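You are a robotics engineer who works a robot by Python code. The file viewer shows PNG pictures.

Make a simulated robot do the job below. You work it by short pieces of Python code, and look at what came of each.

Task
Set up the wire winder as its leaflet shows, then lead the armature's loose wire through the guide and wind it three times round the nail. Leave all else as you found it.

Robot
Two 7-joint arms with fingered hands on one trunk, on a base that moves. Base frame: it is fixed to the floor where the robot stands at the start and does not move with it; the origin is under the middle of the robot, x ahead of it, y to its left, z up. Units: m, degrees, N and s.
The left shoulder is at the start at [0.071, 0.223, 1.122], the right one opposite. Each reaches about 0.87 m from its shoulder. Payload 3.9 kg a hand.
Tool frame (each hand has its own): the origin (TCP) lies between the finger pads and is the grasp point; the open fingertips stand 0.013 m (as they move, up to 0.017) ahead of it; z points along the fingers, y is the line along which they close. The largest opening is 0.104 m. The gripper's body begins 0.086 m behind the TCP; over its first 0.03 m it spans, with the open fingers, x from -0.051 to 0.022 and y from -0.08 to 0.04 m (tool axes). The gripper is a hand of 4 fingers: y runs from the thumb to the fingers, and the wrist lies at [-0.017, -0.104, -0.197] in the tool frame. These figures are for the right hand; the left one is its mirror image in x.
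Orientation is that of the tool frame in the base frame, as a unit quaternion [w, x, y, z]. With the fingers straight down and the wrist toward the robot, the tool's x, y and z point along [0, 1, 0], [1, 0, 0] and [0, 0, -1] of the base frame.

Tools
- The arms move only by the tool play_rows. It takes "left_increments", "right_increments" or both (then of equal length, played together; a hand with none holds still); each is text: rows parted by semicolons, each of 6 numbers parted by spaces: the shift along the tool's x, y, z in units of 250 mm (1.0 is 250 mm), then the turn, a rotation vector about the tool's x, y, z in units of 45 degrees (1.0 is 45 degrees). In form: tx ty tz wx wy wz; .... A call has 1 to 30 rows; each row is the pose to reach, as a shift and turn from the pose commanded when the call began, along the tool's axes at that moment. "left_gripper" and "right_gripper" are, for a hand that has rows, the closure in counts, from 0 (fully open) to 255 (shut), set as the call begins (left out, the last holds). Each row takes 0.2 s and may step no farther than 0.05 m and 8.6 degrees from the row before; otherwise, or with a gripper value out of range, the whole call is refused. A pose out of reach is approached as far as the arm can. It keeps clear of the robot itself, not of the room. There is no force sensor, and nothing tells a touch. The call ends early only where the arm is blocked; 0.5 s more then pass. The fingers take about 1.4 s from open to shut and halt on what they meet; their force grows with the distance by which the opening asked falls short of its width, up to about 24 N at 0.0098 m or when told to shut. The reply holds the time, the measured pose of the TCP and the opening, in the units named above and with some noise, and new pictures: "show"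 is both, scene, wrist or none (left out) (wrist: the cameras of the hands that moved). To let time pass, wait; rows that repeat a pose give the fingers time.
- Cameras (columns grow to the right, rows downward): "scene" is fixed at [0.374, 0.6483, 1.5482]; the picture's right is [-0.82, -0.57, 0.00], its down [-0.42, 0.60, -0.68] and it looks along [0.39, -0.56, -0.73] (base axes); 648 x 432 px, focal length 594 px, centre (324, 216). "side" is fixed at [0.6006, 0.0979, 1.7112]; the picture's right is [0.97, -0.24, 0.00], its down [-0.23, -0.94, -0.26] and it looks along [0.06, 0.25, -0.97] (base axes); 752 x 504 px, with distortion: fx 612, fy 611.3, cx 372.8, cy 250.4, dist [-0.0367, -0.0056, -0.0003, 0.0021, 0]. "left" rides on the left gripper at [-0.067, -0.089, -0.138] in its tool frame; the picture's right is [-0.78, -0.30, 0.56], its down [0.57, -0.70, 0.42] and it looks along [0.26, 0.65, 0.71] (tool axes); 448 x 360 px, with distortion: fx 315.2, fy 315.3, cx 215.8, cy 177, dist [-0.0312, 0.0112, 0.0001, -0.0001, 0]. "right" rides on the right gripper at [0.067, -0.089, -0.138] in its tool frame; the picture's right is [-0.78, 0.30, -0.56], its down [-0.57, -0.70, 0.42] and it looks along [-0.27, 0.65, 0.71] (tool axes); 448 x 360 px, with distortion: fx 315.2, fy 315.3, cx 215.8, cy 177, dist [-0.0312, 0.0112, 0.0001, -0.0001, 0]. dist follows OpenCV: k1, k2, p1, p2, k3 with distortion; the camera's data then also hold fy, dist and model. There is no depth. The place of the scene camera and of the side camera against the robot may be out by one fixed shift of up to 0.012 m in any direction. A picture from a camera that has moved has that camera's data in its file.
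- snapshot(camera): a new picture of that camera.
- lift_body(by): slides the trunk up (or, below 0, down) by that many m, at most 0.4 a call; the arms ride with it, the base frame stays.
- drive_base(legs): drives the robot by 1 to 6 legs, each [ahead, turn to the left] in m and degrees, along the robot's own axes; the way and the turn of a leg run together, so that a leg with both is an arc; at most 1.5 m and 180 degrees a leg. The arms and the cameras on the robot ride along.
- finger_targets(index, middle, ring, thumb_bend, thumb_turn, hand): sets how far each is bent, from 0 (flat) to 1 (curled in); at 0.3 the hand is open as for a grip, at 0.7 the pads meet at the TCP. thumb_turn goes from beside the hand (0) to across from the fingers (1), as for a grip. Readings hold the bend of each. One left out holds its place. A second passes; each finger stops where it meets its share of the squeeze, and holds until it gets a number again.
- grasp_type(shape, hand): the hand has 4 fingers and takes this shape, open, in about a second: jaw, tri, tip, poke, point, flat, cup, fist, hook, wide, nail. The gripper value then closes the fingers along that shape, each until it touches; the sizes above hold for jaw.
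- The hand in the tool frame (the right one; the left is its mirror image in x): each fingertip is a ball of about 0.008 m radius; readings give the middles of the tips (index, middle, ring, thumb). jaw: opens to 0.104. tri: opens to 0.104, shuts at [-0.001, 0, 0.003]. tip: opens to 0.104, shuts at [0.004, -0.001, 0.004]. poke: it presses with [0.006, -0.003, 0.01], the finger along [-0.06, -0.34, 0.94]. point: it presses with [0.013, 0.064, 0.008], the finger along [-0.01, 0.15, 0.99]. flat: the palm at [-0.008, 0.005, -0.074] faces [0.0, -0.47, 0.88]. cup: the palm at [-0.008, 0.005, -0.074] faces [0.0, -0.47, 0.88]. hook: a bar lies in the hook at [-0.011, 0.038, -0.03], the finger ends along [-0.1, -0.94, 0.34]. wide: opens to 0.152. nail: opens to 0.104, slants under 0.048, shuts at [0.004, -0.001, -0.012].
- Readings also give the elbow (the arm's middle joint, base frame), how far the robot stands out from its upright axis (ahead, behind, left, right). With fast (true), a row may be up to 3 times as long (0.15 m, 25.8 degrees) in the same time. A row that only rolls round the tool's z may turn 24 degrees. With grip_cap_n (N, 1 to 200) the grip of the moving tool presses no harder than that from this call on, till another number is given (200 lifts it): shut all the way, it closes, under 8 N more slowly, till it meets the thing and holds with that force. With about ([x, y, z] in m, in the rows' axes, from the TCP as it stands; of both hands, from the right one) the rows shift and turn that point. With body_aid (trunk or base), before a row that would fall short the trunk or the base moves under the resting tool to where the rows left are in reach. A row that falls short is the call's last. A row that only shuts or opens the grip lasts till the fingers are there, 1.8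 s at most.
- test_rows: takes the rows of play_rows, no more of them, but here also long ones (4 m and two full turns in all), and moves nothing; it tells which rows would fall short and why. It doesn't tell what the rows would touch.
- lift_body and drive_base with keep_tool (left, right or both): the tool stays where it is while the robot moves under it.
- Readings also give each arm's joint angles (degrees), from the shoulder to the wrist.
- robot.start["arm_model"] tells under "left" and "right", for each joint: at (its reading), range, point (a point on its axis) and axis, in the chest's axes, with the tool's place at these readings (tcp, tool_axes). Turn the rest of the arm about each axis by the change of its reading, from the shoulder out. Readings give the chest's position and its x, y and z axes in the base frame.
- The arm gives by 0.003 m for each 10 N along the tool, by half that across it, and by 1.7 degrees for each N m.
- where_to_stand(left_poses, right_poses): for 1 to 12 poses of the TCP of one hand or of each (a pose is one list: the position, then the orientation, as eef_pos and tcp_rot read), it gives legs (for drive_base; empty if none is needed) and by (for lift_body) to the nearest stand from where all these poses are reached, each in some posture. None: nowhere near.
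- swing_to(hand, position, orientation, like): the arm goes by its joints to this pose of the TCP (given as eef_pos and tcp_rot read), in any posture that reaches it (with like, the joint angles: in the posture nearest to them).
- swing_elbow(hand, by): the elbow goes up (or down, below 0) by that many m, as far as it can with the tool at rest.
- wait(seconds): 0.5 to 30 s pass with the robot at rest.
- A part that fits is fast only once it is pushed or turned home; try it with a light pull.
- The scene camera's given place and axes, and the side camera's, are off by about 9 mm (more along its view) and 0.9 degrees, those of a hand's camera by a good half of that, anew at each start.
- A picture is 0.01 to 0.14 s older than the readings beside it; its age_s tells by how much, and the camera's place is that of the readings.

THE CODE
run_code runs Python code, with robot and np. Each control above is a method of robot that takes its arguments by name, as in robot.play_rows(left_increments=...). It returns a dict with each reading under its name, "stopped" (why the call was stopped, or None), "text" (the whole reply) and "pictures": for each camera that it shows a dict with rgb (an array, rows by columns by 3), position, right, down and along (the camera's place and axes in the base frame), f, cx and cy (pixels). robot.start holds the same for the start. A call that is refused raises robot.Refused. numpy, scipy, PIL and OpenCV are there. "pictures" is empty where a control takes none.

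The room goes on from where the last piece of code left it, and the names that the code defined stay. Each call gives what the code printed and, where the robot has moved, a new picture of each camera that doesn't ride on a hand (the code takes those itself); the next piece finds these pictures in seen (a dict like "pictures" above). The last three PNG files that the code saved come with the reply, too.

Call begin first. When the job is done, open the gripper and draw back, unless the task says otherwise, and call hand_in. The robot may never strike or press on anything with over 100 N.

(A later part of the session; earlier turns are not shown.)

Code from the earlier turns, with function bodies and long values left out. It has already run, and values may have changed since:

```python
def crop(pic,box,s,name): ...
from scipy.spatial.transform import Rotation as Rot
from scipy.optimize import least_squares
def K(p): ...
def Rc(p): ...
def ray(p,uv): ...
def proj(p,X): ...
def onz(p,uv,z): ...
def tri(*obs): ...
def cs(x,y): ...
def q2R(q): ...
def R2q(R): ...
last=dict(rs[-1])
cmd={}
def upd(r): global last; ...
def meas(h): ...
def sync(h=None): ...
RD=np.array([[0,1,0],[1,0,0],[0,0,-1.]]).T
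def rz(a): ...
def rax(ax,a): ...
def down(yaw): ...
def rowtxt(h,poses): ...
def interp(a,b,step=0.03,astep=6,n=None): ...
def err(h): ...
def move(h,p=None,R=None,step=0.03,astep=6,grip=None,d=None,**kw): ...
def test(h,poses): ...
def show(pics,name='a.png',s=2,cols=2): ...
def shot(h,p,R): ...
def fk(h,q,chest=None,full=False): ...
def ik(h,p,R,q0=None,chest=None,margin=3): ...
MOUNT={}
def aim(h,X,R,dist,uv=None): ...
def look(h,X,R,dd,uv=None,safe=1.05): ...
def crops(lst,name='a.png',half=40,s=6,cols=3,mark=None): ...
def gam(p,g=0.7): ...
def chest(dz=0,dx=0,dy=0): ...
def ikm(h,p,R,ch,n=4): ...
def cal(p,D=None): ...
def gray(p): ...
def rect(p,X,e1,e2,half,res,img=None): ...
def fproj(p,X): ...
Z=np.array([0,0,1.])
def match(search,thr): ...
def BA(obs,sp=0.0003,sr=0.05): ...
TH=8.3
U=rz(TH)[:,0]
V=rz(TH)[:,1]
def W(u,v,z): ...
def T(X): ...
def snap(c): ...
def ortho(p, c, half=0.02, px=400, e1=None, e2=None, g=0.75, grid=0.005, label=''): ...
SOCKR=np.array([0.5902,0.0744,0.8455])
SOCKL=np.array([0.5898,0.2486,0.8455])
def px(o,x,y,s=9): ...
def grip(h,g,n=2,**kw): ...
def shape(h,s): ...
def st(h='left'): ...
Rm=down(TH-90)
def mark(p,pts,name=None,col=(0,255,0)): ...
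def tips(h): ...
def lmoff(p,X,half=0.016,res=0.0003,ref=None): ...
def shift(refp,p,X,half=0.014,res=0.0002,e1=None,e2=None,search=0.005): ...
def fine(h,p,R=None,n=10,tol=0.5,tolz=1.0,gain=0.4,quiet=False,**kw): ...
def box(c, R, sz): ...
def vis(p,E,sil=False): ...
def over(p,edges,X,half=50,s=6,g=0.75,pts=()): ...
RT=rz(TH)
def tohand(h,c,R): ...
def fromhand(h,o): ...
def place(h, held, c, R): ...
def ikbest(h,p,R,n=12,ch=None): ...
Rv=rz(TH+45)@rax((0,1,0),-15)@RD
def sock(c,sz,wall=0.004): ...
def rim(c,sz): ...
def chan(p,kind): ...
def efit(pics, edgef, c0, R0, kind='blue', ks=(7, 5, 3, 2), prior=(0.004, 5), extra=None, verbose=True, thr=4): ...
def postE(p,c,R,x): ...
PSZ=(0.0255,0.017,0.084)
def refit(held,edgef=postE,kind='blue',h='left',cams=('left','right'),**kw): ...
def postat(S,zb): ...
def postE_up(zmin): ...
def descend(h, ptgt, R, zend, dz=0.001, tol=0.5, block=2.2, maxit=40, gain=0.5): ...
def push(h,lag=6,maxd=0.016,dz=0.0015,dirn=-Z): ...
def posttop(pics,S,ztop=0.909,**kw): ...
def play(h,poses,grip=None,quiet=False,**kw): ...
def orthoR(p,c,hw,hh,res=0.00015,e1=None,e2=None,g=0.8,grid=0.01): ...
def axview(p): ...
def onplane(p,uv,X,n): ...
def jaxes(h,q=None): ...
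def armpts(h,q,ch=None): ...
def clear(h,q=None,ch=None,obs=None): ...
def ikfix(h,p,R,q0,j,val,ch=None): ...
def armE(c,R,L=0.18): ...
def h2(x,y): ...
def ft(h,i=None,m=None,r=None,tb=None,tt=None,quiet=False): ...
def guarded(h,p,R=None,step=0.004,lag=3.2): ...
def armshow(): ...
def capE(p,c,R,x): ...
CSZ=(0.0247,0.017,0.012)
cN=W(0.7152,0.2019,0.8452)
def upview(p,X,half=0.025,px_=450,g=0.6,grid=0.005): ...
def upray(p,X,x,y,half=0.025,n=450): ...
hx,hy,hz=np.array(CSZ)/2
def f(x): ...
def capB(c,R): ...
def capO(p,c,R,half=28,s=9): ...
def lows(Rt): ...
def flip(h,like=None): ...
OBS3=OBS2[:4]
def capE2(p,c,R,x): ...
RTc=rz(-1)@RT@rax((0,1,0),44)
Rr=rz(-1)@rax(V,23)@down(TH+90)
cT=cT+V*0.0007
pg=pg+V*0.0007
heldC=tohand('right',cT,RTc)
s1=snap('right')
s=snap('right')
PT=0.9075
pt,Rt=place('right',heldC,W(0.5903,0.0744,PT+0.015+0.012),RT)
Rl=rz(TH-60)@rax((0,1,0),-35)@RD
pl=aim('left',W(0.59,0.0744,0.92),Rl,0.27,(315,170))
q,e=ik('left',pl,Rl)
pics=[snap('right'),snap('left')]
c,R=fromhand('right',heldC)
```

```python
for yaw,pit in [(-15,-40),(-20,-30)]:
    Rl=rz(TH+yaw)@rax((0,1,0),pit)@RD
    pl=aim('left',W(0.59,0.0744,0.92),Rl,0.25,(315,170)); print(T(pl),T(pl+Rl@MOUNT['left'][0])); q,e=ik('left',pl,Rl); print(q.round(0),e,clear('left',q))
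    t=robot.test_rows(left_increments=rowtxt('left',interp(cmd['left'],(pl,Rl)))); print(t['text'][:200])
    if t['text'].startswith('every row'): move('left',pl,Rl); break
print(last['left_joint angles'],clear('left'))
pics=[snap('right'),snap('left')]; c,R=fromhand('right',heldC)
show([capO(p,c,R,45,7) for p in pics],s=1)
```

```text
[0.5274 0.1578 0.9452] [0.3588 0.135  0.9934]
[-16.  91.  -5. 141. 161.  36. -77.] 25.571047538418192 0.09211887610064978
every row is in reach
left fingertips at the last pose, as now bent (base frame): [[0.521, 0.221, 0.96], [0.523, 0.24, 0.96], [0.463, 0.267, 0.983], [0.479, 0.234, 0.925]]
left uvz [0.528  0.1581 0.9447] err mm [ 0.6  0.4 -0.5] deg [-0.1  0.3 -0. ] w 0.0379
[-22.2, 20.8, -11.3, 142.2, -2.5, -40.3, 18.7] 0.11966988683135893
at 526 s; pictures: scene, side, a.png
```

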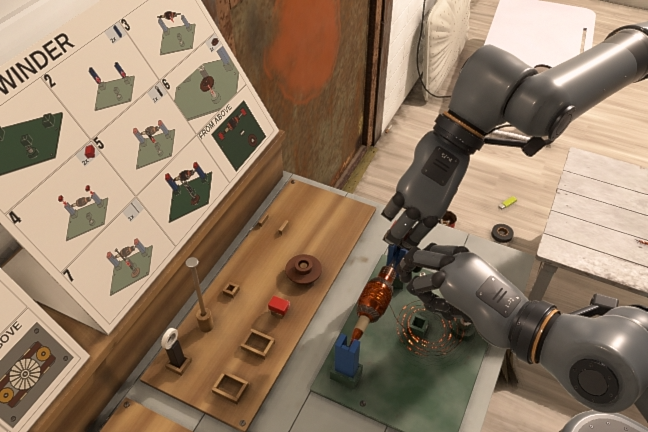

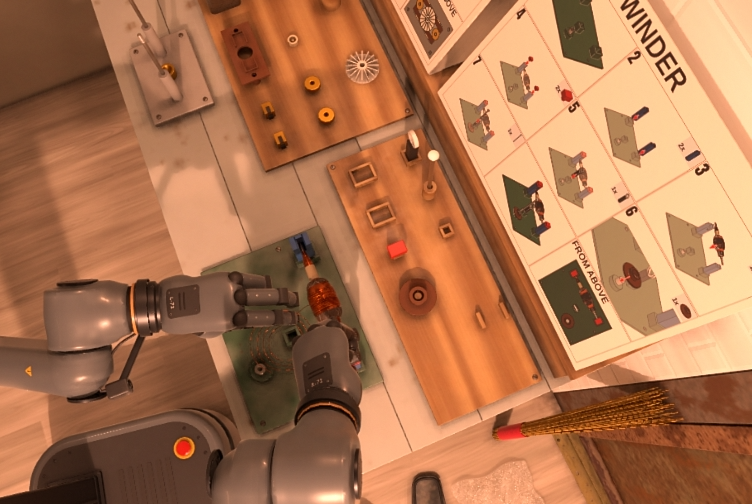

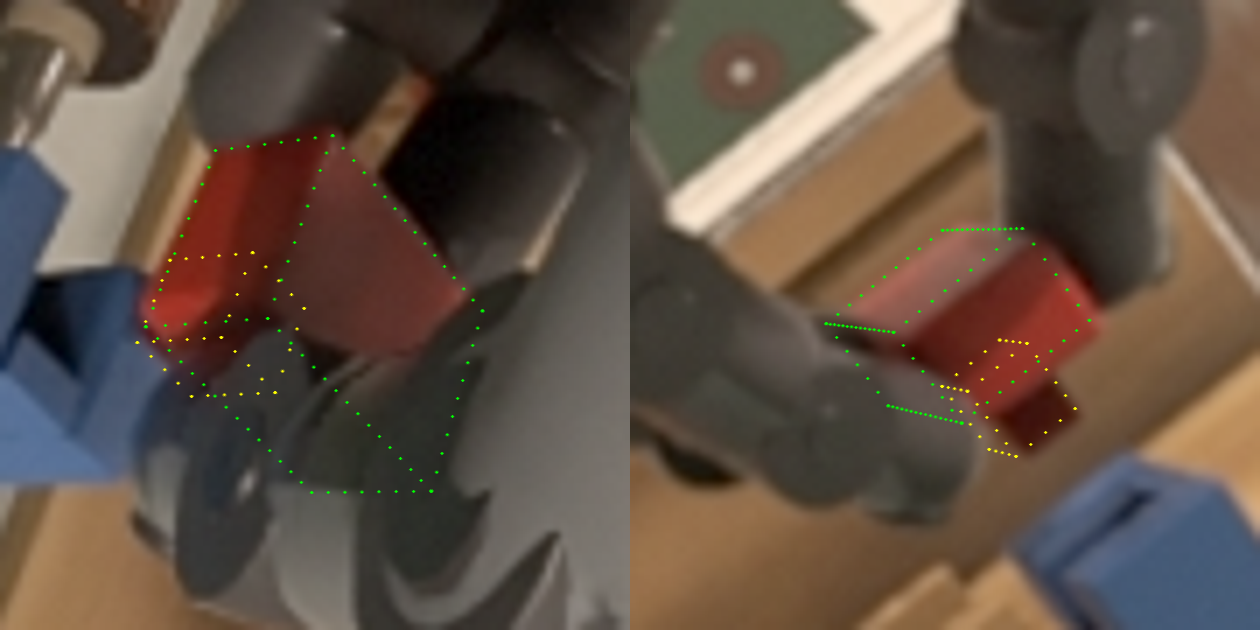

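```python
def opx(p,X,half,s,x,y):
    c=proj(p,X); return np.array([int(round(c[0]))-half+x/s-.5,int(round(c[1]))-half+y/s-.5])
def cornerfit(cor,c0,R0,pr=(0.004,6)):
    def f(x):
        R=Rot.from_rotvec(x[3:]).as_matrix()@R0
        return np.concatenate([(proj(p,c0+x[:3]+R@np.array(cc))-uv)/0.7 for cc,p,uv in cor]+[x[:3]/pr[0],x[3:]/np.radians(pr[1])])
    s=least_squares(f,np.zeros(6),loss='soft_l1',x_scale=[1e-3]*3+[1e-2]*3); R=Rot.from_rotvec(s.x[3:]).as_matrix()@R0
    print('res',np.round(s.fun[:-6]*0.7,1),'d',np.round(T(s.x[:3])*1000,1),'tilt',np.round(np.degrees(Rot.from_matrix(RT.T@R).as_rotvec()),1)); return c0+s.x[:3],R
TG=dict(sz=(0.0075,0.0075,0.009),off=0); tx=0.00375; tz=-0.015
L_=lambda x,y:opx(pics[1],c,45,7,x-630,y); R_=lambda x,y:opx(pics[0],c,45,7,x,y)
cor=[((-hx,-hy,hz),pics[1],L_(1047,240)),((-hx,-hy,-hz),pics[1],L_(1107,325)),((-hx,hy,hz),pics[1],L_(905,345)),((hx,-hy,hz),pics[1],L_(945,228)),((-tx,-tx,tz),pics[1],L_(1083,413)),((-tx,tx,tz),pics[1],L_(1030,455)),
     ((-hx,hy,hz),pics[0],R_(333,130)),((hx,hy,hz),pics[0],R_(467,295)),((-hx,-hy,-hz),pics[0],R_(135,320)),((-hx,-hy,hz),pics[0],R_(265,305))]
c1,R1=cornerfit(cor,c,R)
c2,R2,_=efit(pics,capE2,c1,R1,'red',ks=(2,2),prior=(0.0007,1.5))
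cp,Rp_=posttop(pics+[snap('side')],SOCKR,0.9075,prior=(0.001,1))
show([over(p,[vis(p,b) for b in capB(c2,R2)]+[vis(p,box(cp,Rp_,PSZ))],c-Z*0.008,half=50,s=6) for p in pics],s=1)
```

```text
res [-2.9 -0.8 -1.4 -0.3 -0.5 -0.2 -0.   0.6 -0.2 -0.2 -0.2  0.3 -2.8 -0.6  0.1  0.9 -0.4  0.3 -1.5  0.2] d [-1.   0.  -0.7] tilt [-2.6 -1.  -0.3]
fit n 60 med px 0.28 out 0.17 d [ 0.7 -0.1  0.6] tilt uvz [ 0.3 -7.5 -1.7] extra []
fit n 145 med px 0.09 out 0.06 d [-0.6  0.4  0.7] tilt uvz [ 0.  -0.2 -1.2] extra []
top [0.5893 0.0747 0.9082]
at 526 s; pictures: a.png
```

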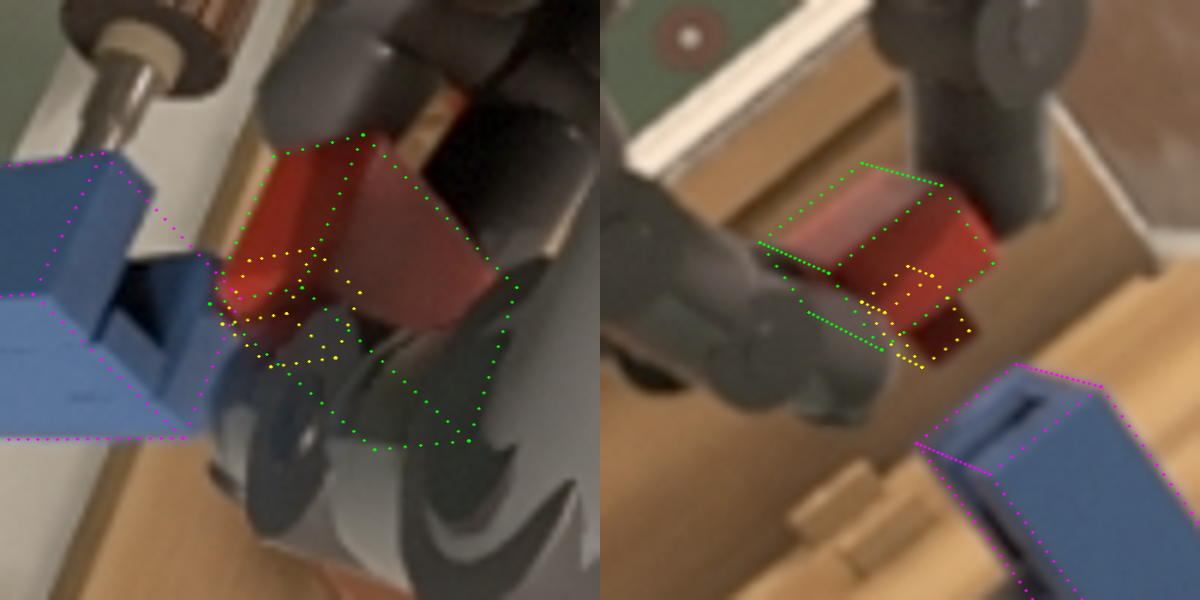

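```python
heldC=tohand('right',c1,rax(U,1.0)@R1)
pt,Rt=place('right',heldC,W(0.5898,0.0753,PT+0.015),RT)
fine('right',pt+Z*0.003,Rt,step=0.003,astep=1,tol=0.5,n=6)
descend('right',pt,Rt,pt[2]-0.006,tol=0.6,block=3.5); st('right')
pics=[snap('right'),snap('left')]; c,R=fromhand('right',heldC); print(T(c))
show([over(p,[vis(p,b) for b in capB(c,R)],c-Z*0.004,half=45,s=6) for p in pics],s=1)
```

```text
right uvz [0.5867 0.076  0.9302] off [-0.2  0.   0.8] [-0.02 -0.03 -0.25] w 0.0116 it 1
maxit 9.8(-0.2,0.0|1.4) 8.7(0.9,0.6|1.3) 8.1(-1.1,-0.3|0.7) 8.0(-1.1,-0.4|0.6) 8.5(1.0,0.4|1.1) 8.5(1.0,0.2|1.1) 8.0(0.8,0.4|0.6) 7.9(0.8,0.4|0.5) 7.9(0.8,0.3|0.5) 7.9(0.8,0.4|0.5) 8.0(0.8,0.4|0.6) 8.0(0.8,0.4|0.6) 8.0(0.8,0.4|0.6) 7.9(0.8,0.4|0.5) 7.9(0.8,0.4|0.5) 7.9(0.8,0.4|0.5) 8.0(0.8,0.4|0.6) 8.0(0.8,0.4|0.6) 8.0(0.8,0.4|0.6) 8.0(0.8,0.4|0.6) 7.9(0.8,0.4|0.5) 7.9(0.8,0.4|0.5) 8.0(0.8,0.4|0.6) 8.0(0.8,0.4|0.6) 8.0(0.8,0.4|0.6) 7.9(0.8,0.4|0.5) 8.0(0.8,0.4|0.6) 7.9(0.8,0.4|0.5) 8.0(0.8,0.4|0.6) 8.0(0.8,0.4|0.6) 8.0(0.8,0.4|0.6) 8.0(0.8,0.4|0.6) 7.9(0.8,0.4|0.5) 8.0(0.8,0.4|0.6) 7.9(0.8,0.4|0.5) 8.0(0.8,0.4|0.6) 8.0(0.8,0.4|0.6) 8.0(0.8,0.4|0.6) 7.9(0.8,0.4|0.5) 8.0(0.8,0.4|0.6)
right uvz [0.5877 0.0764 0.9284] err [2.58 1.25 0.65] [-0.02 -0.03 -0.25] w 0.013 tips [[8.2, 13.1, 3.3], [-11.9, 12.3, 3.4], [1.5, -16.1, 3.0]]
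[0.5906 0.0757 0.9245]
at 541 s; pictures: scene, side, a.png
```

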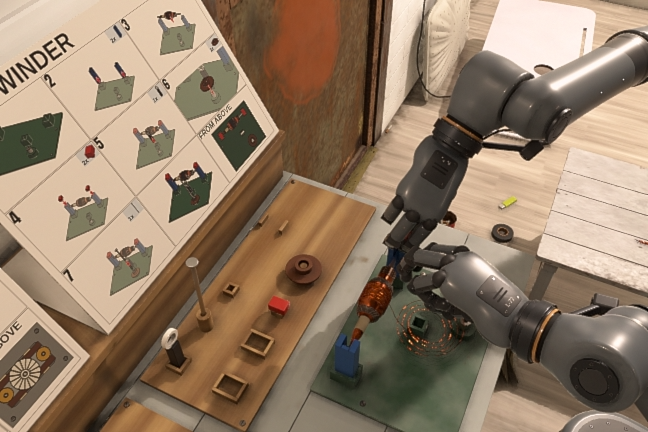

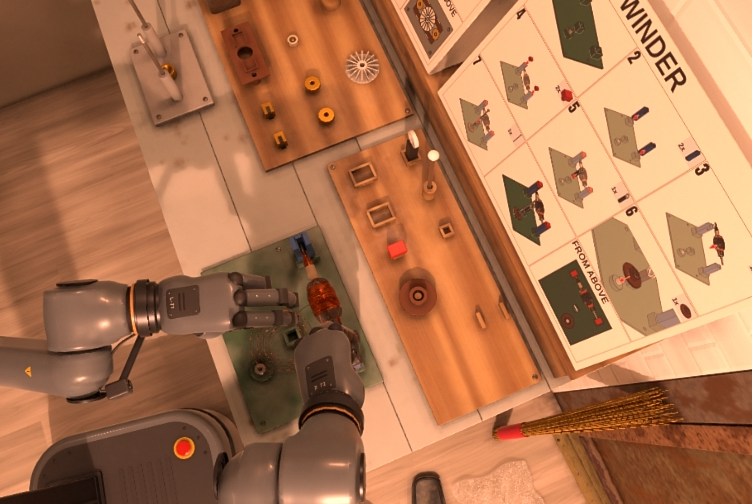

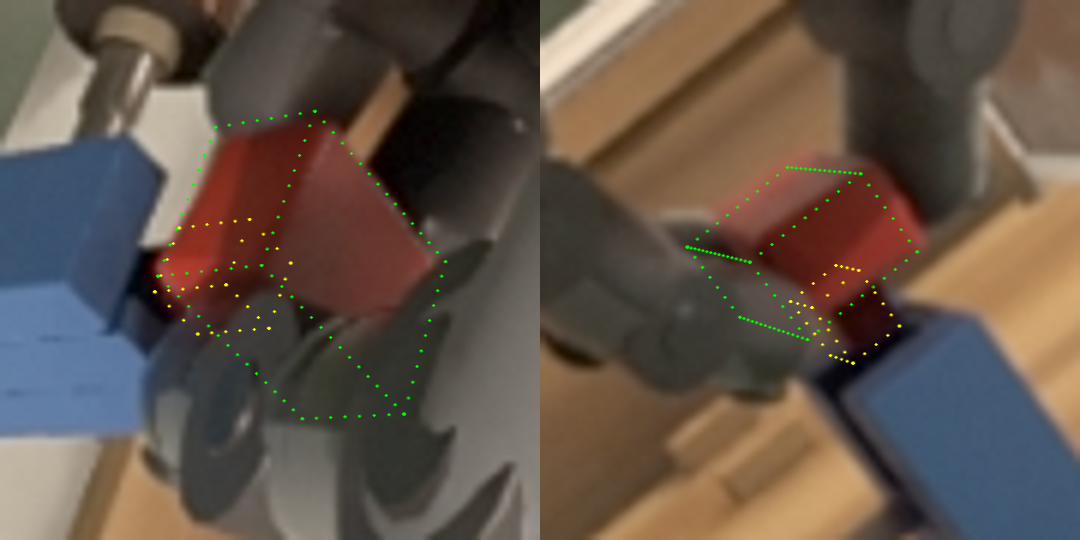

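```python
heldC=tohand('right',c-V*0.0013+U*0.0003,R)
cmd['right']=(cmd['right'][0]+U*0.0015+V*0.0005+Z*0.0007,cmd['right'][1])
pt,Rt=place('right',heldC,W(0.5898,0.0755,PT+0.015),RT)
descend('right',pt,Rt,pt[2]-0.006,tol=0.7,block=3.5,maxit=25); st('right')
pics=[snap('right'),snap('left')]; c,R=fromhand('right',heldC); print(T(c))
show([over(p,[vis(p,b) for b in capB(c,R)],c-Z*0.004,half=45,s=6) for p in pics],s=1)
```

```text
done 8.0(1.1,-1.1|-0.1) 8.0(1.1,-1.1|-0.1) 9.0(-1.8,-0.8|0.9) 9.0(0.3,-1.4|0.9) 8.6(0.1,-0.4|0.5) 8.7(0.1,-0.5|1.6) 8.7(0.4,-0.2|2.6) 6.1(-1.0,0.8|1.0) 4.5(-1.1,-0.6|-0.6) 5.8(-0.1,0.9|0.7) 5.9(-0.1,0.9|0.8) 5.8(0.3,0.3|0.7) 4.4(0.5,-0.3|0.3) 4.4(0.5,-0.3|1.3) 3.3(0.4,-0.2|1.2) 2.1(1.0,1.3|1.0) 1.2(-0.8,-0.5|0.1) 0.9(-0.6,-0.2|-0.2) 0.3(0.4,0.5|0.2) 0.2(0.3,0.4|0.2)
right uvz [0.5869 0.0779 0.9206] err [0.63 0.75 0.24] [-0.02 -0.03 -0.25] w 0.0127 tips [[8.1, 13.7, 4.1], [-11.9, 12.3, 3.4], [0.3, -16.9, 2.9]]
[0.5901 0.0759 0.9167]
at 549 s; pictures: scene, side, a.png
```

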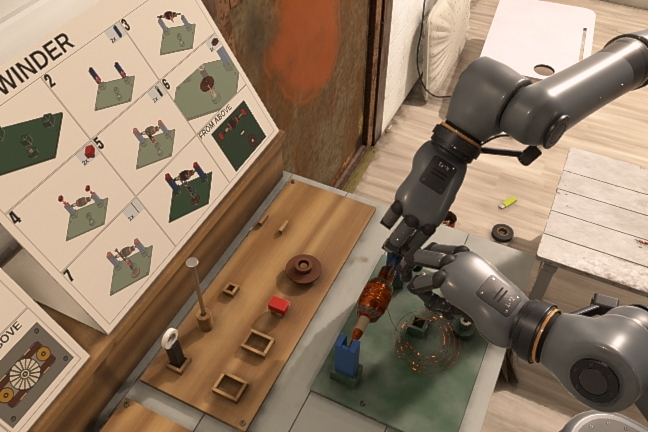

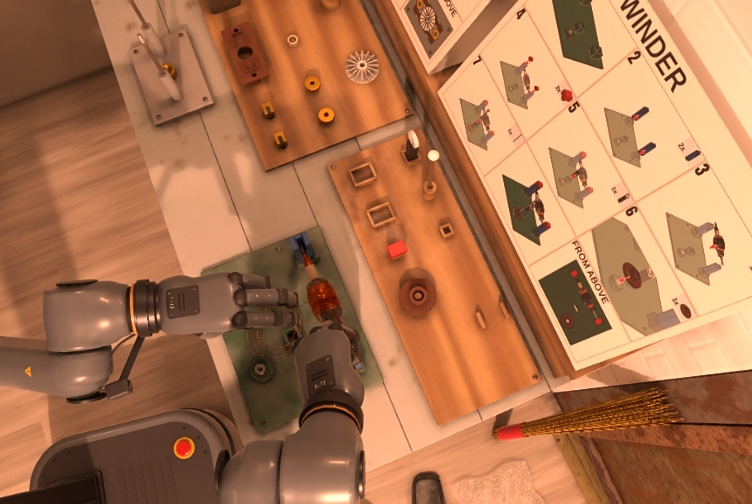

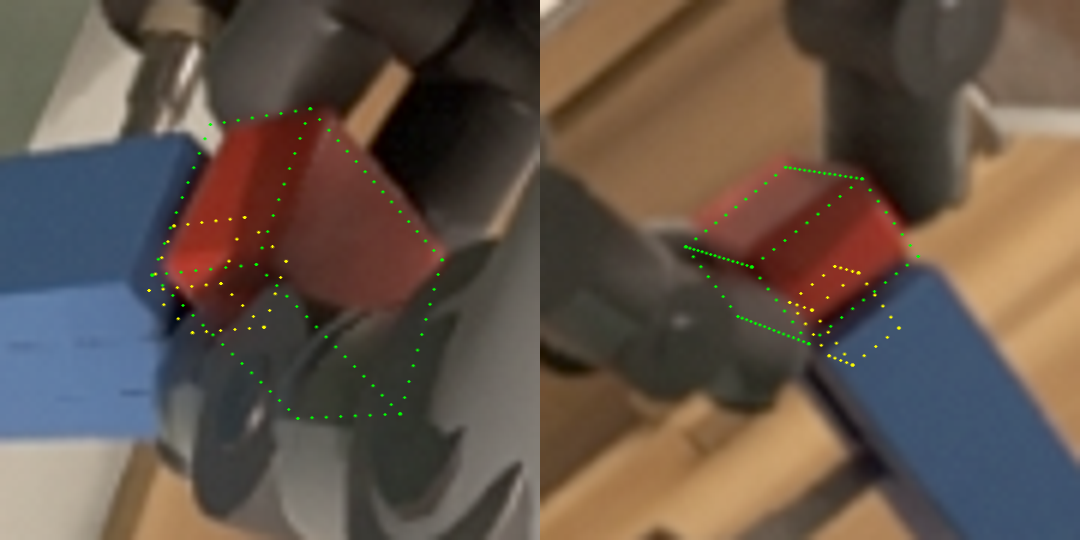

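```python
push('right',lag=3,maxd=0.009,dz=0.0012); st('right')
move('right',d=Z*0.0015,quiet=True)
grip('right',180); move('right',d=-Rt[:,2]*0.03,step=0.006,quiet=True); move('right',d=Z*0.02-V*0.02)
pics=[snap('right'),snap('left')]; c=W(0.5898,0.0747,PT+0.006)
show([over(p,[vis(p,box(c,RT,CSZ))],c-Z*0.004,half=40,s=6) for p in pics],s=1)
```

```text
moved|lag 0.5|0.9 2.7|-0.1 3.1|0.7 3.5|1.5 4.8|1.4 5.0|2.4 5.1|3.5
right uvz [0.5859 0.0773 0.9155] err [-0.37  0.19  3.54] [-0.02 -0.37 -0.37] w 0.0131 tips [[8.1, 13.7, 4.1], [-11.9, 12.3, 3.4], [0.3, -16.0, 1.8]]
right uvz [0.5758 0.0567 0.9629] err mm [-0.1  0.3  1.3] deg [-0.  -0.3 -0.4] w 0.0306
at 556 s; pictures: scene, side, a.png
```

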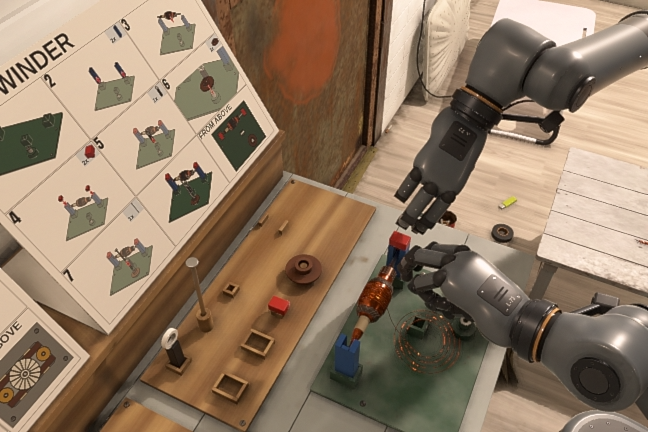

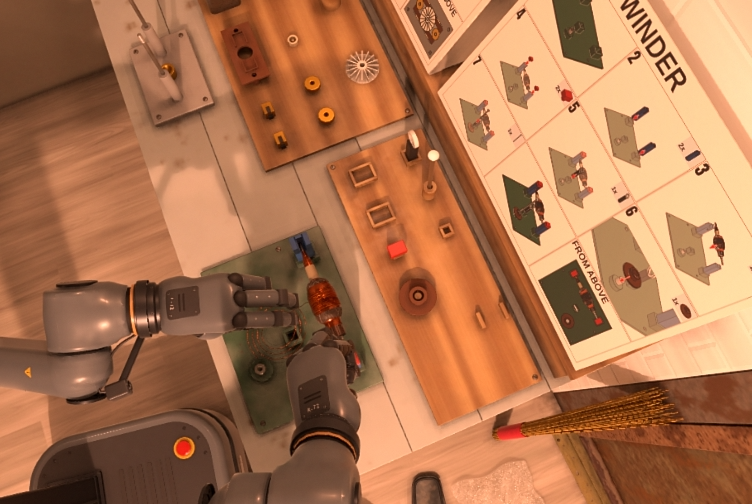

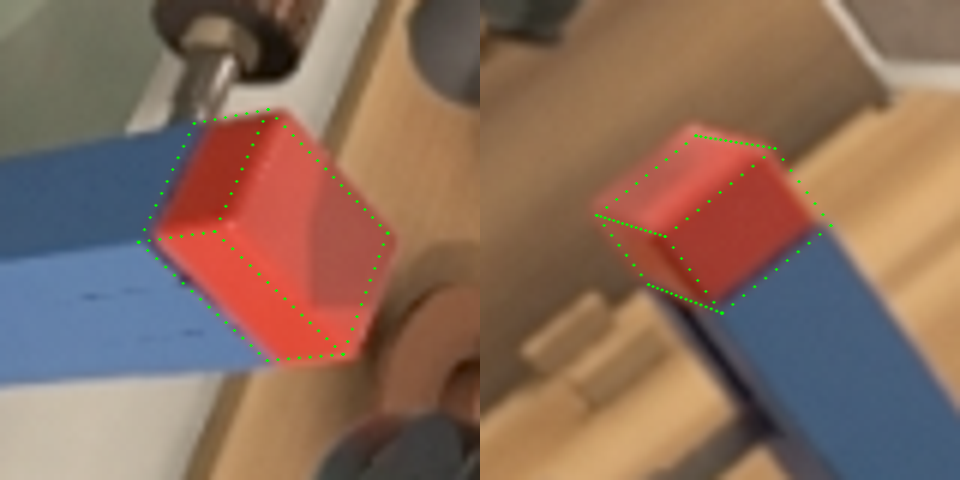

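```python
move('left',W(0.52,0.30,1.0),down(TH-20),quiet=True); print(last['left_joint angles'])
def press(h,X,Rp,lag=6,above=0.012):
    tip=np.array([0.006 if h=='right' else -0.006,-0.003,0.010])
    p=X-Rp@tip
    move(h,p+Z*0.03,Rp,quiet=True); fine(h,p+Z*0.005,Rp,step=0.008,tol=1,n=3,quiet=True)
    push(h,lag=lag,maxd=0.021); st(h); print('tip z',(meas(h)[0]+Rp@tip)[2])
    move(h,p+Z*0.04,Rp,step=0.01,quiet=True)
move('right',d=Z*0.02,quiet=True); shape('right','poke')
press('right',W(0.590,0.0752,PT+0.013),rz(TH+75)@rax((0,1,0),-15)@RD)
shape('right','tri'); grip('right',200); s=snap('right')
move('right',W(0.52,-0.06,1.02),Rv,quiet=True)
pg=cN-Rm@np.array([0.0015,-0.0015,0.0035])
grip('left',180)
move('left',W(0.62,0.24,1.03),down(TH-60),quiet=True); print(last['left_joint angles'],clear('left'))
move('left',pg+Z*0.12,Rm); print(last['left_joint angles'],clear('left'))
q,e=ik('left',pg,Rm); print(q.round(0),e,clear('left',q),last['chest position'])
show([over(s,[vis(s,box(c,RT,CSZ))],c-Z*0.004,half=40,s=5)],s=1)
```

```text
[-37.0, 89.6, 39.3, 131.8, 81.1, -56.5, 23.9]
moved|lag 0.7|0.4 2.2|0.4 3.4|0.7 4.2|1.4 4.4|2.7 4.4|4.2 4.5|5.6 4.6|7.0
right uvz [0.5962 0.0742 0.9309] err [0.05 0.47 6.99] [ 0.48 -0.38 -0.28] w 0.0 tips [[7.4, -0.8, 4.0], [-10.9, -3.3, -46.3], [7.2, -3.9, -39.8]]
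tip z 0.9204642846018017
[-52.0, 134.5, 48.0, 88.3, 151.0, -50.5, -48.5] 0.23902355323143462
!! stopped None ['left hand out of reach, approached as far as the arm can: row 2 (row 2: joint 1, 2 at its end (1 is at the shoulder); short by 0.003 m and 1.0 degrees)'] err [-61.8956  16.472   39.3   ] [-0.025   0.3443 18.5221]
[-67.7, 146.4, 58.2, 68.4, 159.4, -60.0, -65.7] 0.21084699914575936
[-63. 144.  43.  92. 160. -25. -86.] 116.59554035913261 0.09026456965264593 [0.0001, -0.001, 1.1525]
at 578 s; pictures: scene, side, a.png
```

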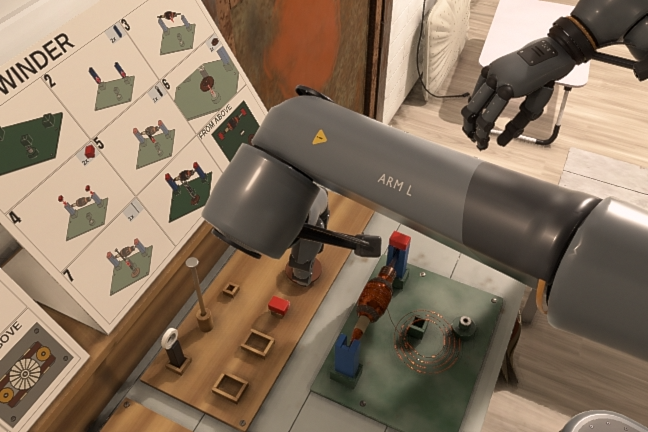

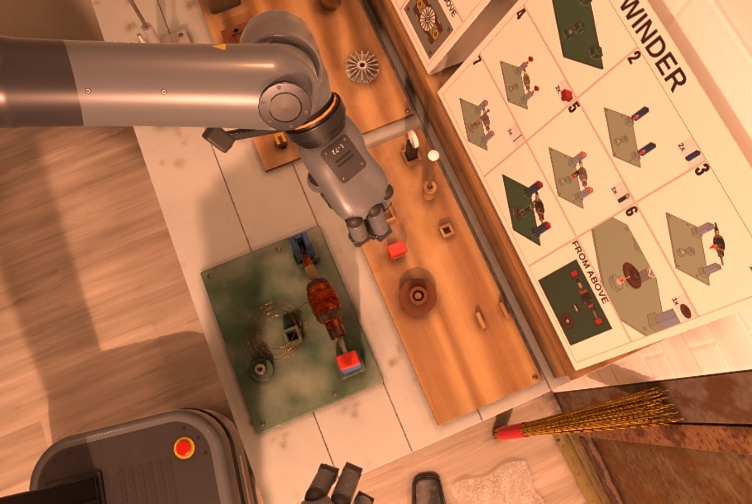

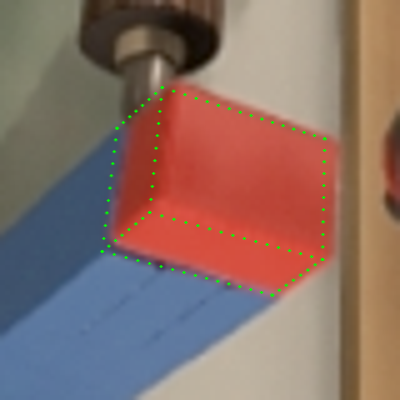

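```python
def swing(h,p,R,like):
    q2,e=ikfix(h,np.array(p),R,like,2,like[2]); 
    r=upd(robot.swing_to(hand=h,position=[float(x) for x in p],orientation=R2q(R),like=[float(x) for x in q2])); sync(h); print('swing',r['stopped'],q2.round(0),round(e,1),last[h+'_joint angles'])
move('left',d=Z*0.05-U*0.03,quiet=True)
swing('left',W(0.62,0.24,1.08),down(TH-60),[85,80,-75,90,120,-70,-50])
move('left',pg+Z*0.12,Rm); print(last['left_joint angles'],clear('left'))
q,e=ik('left',pg,Rm); print(q.round(0),e,clear('left',q))
fine('left',pg+Z*0.03,Rm,step=0.012,tol=0.8,n=4)
s=snap('left'); show([over(s,[vis(s,box(cN,RT,CSZ))],cN,half=60,s=5,pts=tips('left'))],s=1)
```

```text
swing None [ 87.  95. -75.  99. 126. -63. -31.] 0.0 [83.3, 94.5, -70.5, 99.4, 124.5, -63.3, -30.5]
left uvz [0.7144 0.1982 0.967 ] err mm [ 0.7 -2.2 -1.7] deg [-0.2  0.2  0.1] w 0.0308
[78.0, 56.8, -66.5, 50.7, 125.4, -82.2, -73.2] 0.17478088670273983
[ 70.  49. -67.  42. 124. -76. -83.] 0.00015524807898116406 0.06617416277979207
left uvz [0.7136 0.2011 0.8781] off [-0.1  0.7 -0.6] [ 0.25  0.21 -0.15] w 0.0308 it 2
at 588 s; pictures: scene, side, a.png
```

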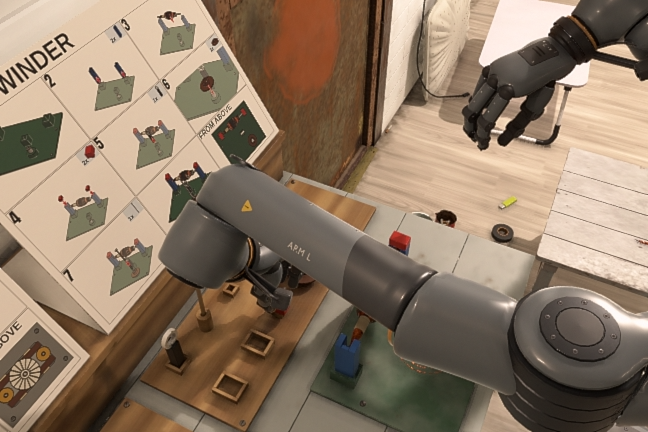

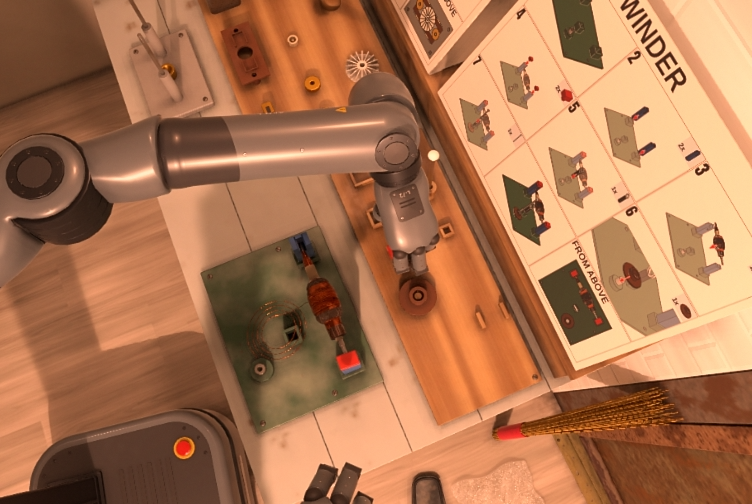

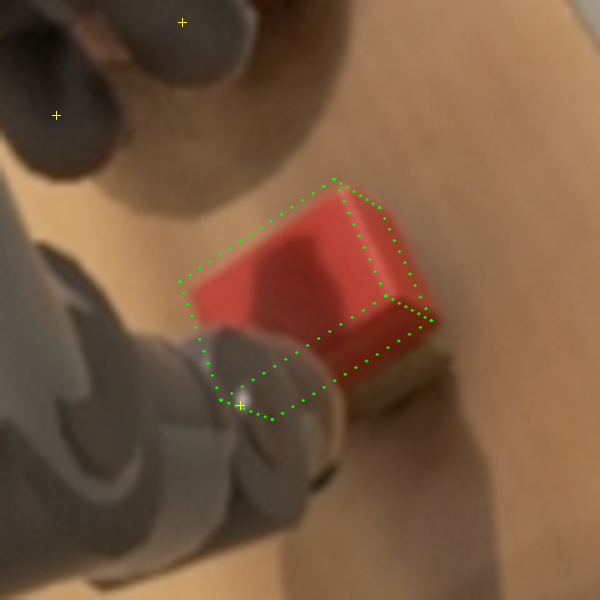

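```python
cN2=cN-U*0.0004+V*0.0004-Z*0.0004; pg=cN2-Rm@np.array([0.0015,-0.0015,0.0030])
guarded('left',pg,Rm); fine('left',pg,Rm,tol=0.5,n=8)
grip('left',255,grip_cap_n=5); st(); grip('left',255,grip_cap_n=12); st()
heldC=tohand('left',cN2,RT); s1=snap('left')
move('left',d=Z*0.015,step=0.003,quiet=True); move('left',d=Z*0.09,step=0.015,quiet=True); st()
pt,Rt=place('left',heldC,W(0.5900,0.2480,PT+0.015+0.010),RT)
move('left',pt+Z*0.02,Rt,quiet=True); fine('left',pt,Rt,step=0.008,tol=1,n=3)
Rv2=rz(TH+28)@rax((0,1,0),-35)@RD
pv3=aim('right',W(0.59,0.2486,0.92),Rv2,0.26,(115,170)); print(T(pv3),T(pv3+Rv2@MOUNT['right'][0])); q,e=ik('right',pv3,Rv2); print(q.round(0),e,clear('right',q))
move('right',pv3+Z*0.04-V*0.03,Rv2,quiet=True); move('right',pv3,Rv2); print(last['right_joint angles'],clear('right'))
pics=[snap('left'),snap('right')]; c,R=fromhand('left',heldC)
show([capO(s1,cN2,RT,45,5)]+[capO(p,c,R,45,7) for p in pics],s=1,cols=3)
```

```text
left uvz [0.7133 0.2001 0.847 ] off [-0.  -0.7 -0.8] [ 0.11 -0.12 -0.15] w 0.0308 it 7
left uvz [0.7132 0.2003 0.8473] err [-0.84 -1.21 -1.5 ] [ 0.16 -0.03 -0.32] w 0.0139 tips [[-7.9, 14.7, 3.5], [11.1, 14.1, 3.7], [0.1, -17.1, 2.7]]
left uvz [0.7132 0.2001 0.8472] err [-0.87 -1.41 -1.6 ] [ 0.16 -0.03 -0.32] w 0.0129 tips [[-8.1, 14.2, 4.2], [11.1, 12.8, 4.6], [0.3, -16.4, 2.9]]
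left uvz [0.7132 0.1998 0.954 ] err [-0.81 -1.72  0.2 ] [ 0.16 -0.03  0.25] w 0.0129 tips [[-8.1, 14.2, 4.2], [11.1, 12.8, 4.6], [0.3, -16.4, 2.9]]
left uvz [0.5877 0.2458 0.9354] off [-0.6 -0.   0.5] [ 0.22 -0.13 -0.12] w 0.0129 it 1
[0.5447 0.1491 0.9571] [0.3771 0.1366 1.0185]
[ 57.  19. -77. 103. -10. -58.  78.] 0.007948752679772023 0.10339040321717671
right uvz [0.5441 0.1475 0.9586] err mm [-0.6 -1.6  1.5] deg [-0.3 -0.2 -0.3] w 0.0215
[44.8, 12.4, -67.4, 102.6, -14.0, -57.7, 63.6] 0.10097339386962861
at 609 s; pictures: scene, side, a.png
```

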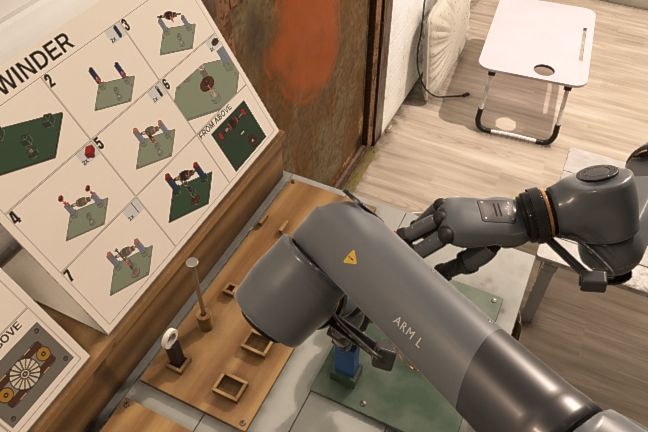

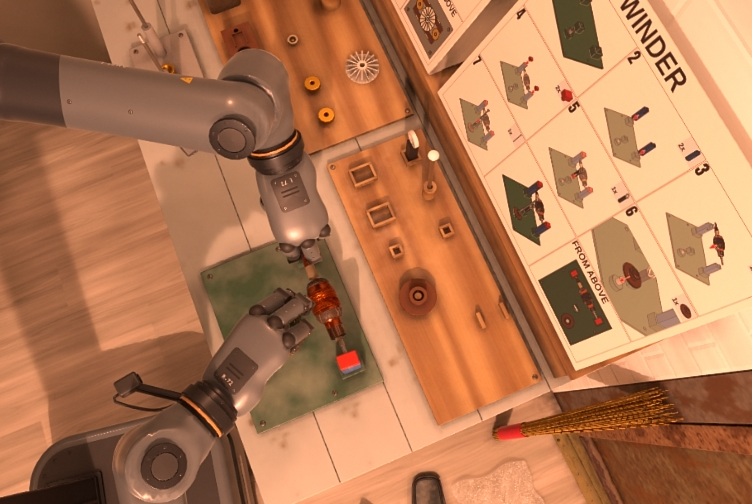

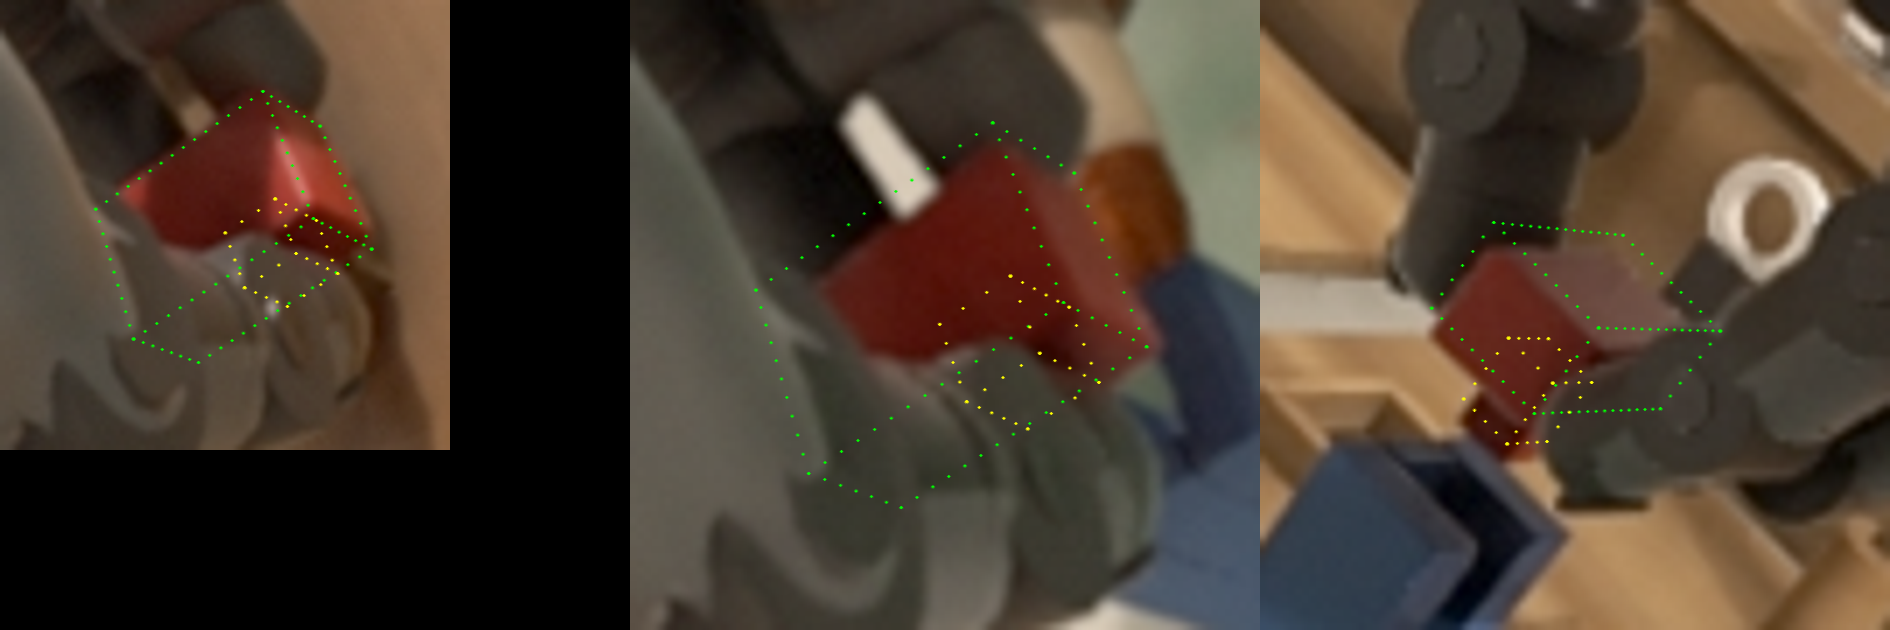

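```python
CSZ=(0.024,0.0163,0.012); hx,hy,hz=np.array(CSZ)/2
L_=lambda x,y:opx(pics[0],c,45,7,x-630,y); R_=lambda x,y:opx(pics[1],c,45,7,x-1260,y)
cor=[((-hx,-hy,hz),pics[0],L_(1000,143)),((-hx,hy,-hz),pics[0],L_(1165,357)),((-hx,-hy,-hz),pics[0],L_(1078,185)),
 ((-hx,hy,hz),pics[1],R_(1490,250)),((-hx,hy,-hz),pics[1],R_(1430,335)),((-hx,-hy,hz),pics[1],R_(1595,355)),((hx,hy,hz),pics[1],R_(1625,258)),((-tx,tx,tz),pics[1],R_(1460,420)),((-tx,-tx,tz),pics[1],R_(1500,460))]
c1,R1=cornerfit(cor,c,R,(0.004,3))
cp,Rp_=posttop(pics+[snap('side')],SOCKL,0.9075,prior=(0.001,1))
show([over(p,[vis(p,b) for b in capB(c1,R1)]+[vis(p,box(cp,Rp_,PSZ))],c-Z*0.008,half=50,s=5) for p in pics],s=1)
heldC=tohand('left',c1,R1)
```

```text
res [ 0.  -0.4 -2.6 -0.4  0.2  0.8  0.3 -0.   0.  -0.1 -0.6 -0.5 -0.9 -0.  -0.2  0.   0.2  0.8] d [ 0.9 -0.7 -2.8] tilt [ 0.8 -0.8 -0.1]
fit n 101 med px 0.24 out 0.0 d [ 0.9 -0.1 -0.8] tilt uvz [ 0.1 -0.3 -0.8] extra []
top [0.5905 0.2485 0.9067]
at 609 s; pictures: a.png
```

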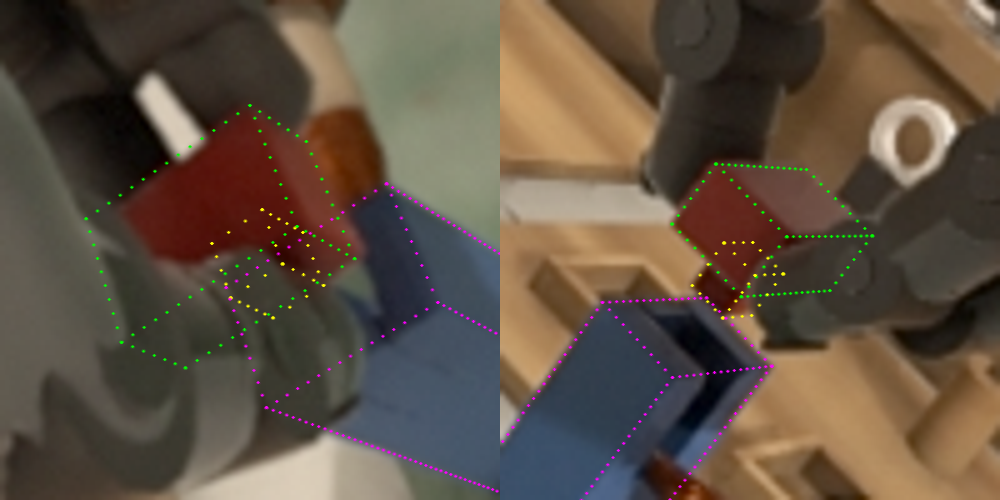

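```python
pt,Rt=place('left',heldC,W(0.5903,0.2476,PT+0.015),RT)
fine('left',pt+Z*0.003,Rt,step=0.003,astep=1,tol=0.5,n=6)
descend('left',pt,Rt,pt[2]-0.006,tol=0.7,block=3.5,maxit=30); st()
pics=[snap('left'),snap('right')]; c,R=fromhand('left',heldC); print(T(c))
show([over(p,[vis(p,b) for b in capB(c,R)],c-Z*0.004,half=45,s=5) for p in pics],s=1)
```

```text
left uvz [0.5877 0.2457 0.9302] off [-0.1 -0.5 -0.5] [0.16 0.12 0.05] w 0.0126 it 4
done 8.5(-0.1,-0.5|-1.1) 7.5(-0.1,-0.0|-1.1) 7.3(-0.5,0.3|-0.3) 7.5(-0.3,0.5|0.9) 4.5(-0.0,0.8|-1.1) 5.0(1.7,0.7|-0.6) 5.3(-1.4,-0.7|-0.3) 5.1(-0.3,-0.6|-0.5) 4.4(1.8,0.5|-0.2) 4.5(-0.0,-0.9|-0.1) 2.5(-0.7,0.2|-2.1) 3.7(-1.9,0.5|-0.9) 2.7(0.4,0.4|-1.9) 2.7(0.2,0.6|-0.9) 2.1(0.2,-1.4|-0.5) 2.2(0.2,-0.7|-0.4) 2.2(0.1,-0.6|-0.4) 1.2(-1.0,1.3|-0.4) 0.8(0.2,-0.1|-0.8) 0.9(0.2,-0.1|0.3) -0.6(0.6,0.1|-0.6)
left uvz [0.5884 0.2462 0.9211] err [-0.53 -0.17 -0.64] [ 0.03 -0.1  -0.07] w 0.0108 tips [[-8.1, 14.3, 3.8], [10.7, 12.1, 4.4], [0.2, -15.8, 3.4]]
[0.5909 0.2477 0.9159]
at 622 s; pictures: scene, side, a.png
```

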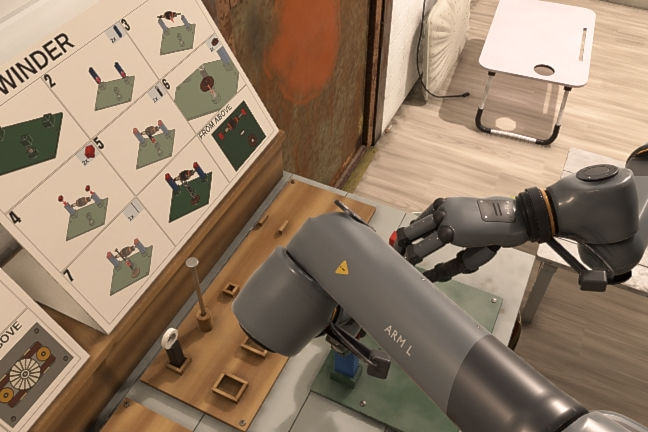

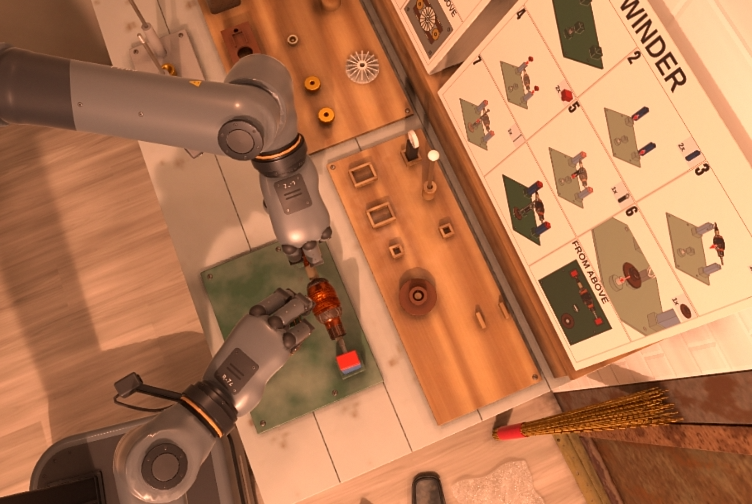

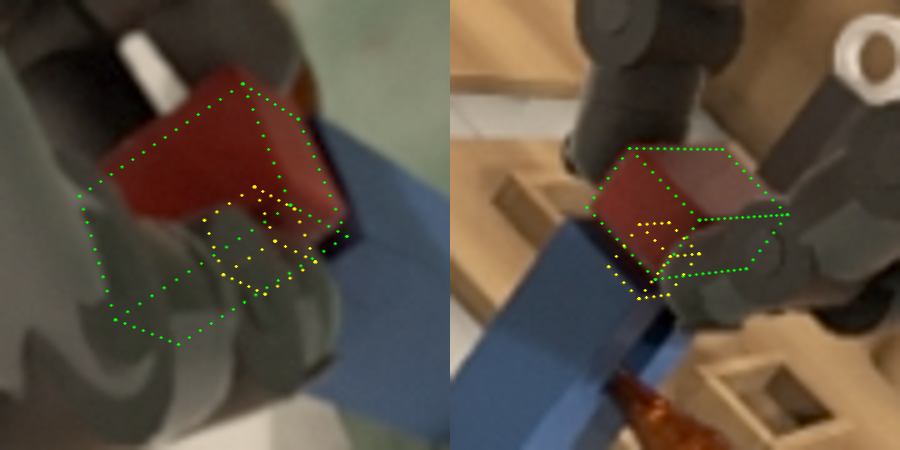

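```python
push('left',lag=2.5,maxd=0.009,dz=0.0012); st()
move('left',d=Z*0.0015,quiet=True)
grip('left',180); move('left',d=Z*0.05,step=0.008,quiet=True)
s1=snap('right')
shape('left','poke')
press('left',W(0.5903,0.2482,PT+0.013),rz(TH-75)@rax((0,1,0),-15)@RD)
shape('left','tri'); grip('left',200)
s2=snap('right'); c=W(0.5903,0.2485,PT+0.0065)
move('right',d=Z*0.03-V*0.12,quiet=True)
move('left',W(0.52,0.27,0.96),down(TH-35))
show([over(p,[vis(p,box(c,RT,CSZ))],c-Z*0.004,half=40,s=5) for p in (s1,s2)],s=1,name='b.png')
pics=[snap('left'),snap('right')]; show(pics,s=2)
```

```text
moved|lag 0.5|0.1 1.9|-0.1 2.4|0.6 3.4|0.8 3.6|1.8 3.8|2.8
left uvz [0.5883 0.2469 0.9173] err [-0.65  0.45  2.76] [ 0.02 -0.21 -0.07] w 0.0115 tips [[-8.2, 13.2, 4.0], [10.3, 11.8, 3.1], [0.2, -15.8, 3.4]]
moved|lag 1.7|-1.2 2.3|-0.3 4.0|-0.5 5.1|-0.1 5.6|0.9 4.9|3.1 9.5|0.0 9.3|1.7 9.4|3.1 9.1|4.9 11.6|3.9 14.3|2.7 13.6|4.9 15.1|4.9
left uvz [0.5946 0.2439 0.9206] err [-1.62 -5.53  4.93] [-0.31  0.24 -0.07] w 0.0001 tips [[-6.8, 1.0, 3.5], [11.4, -4.0, -45.7], [-6.5, -4.0, -40.1]]
tip z 0.9101642846018018
left uvz [0.5183 0.2711 0.9597] err mm [-1.7  1.1 -0.3] deg [0.2 0.3 0. ] w 0.0216
at 649 s; pictures: scene, side, b.png, a.png
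```

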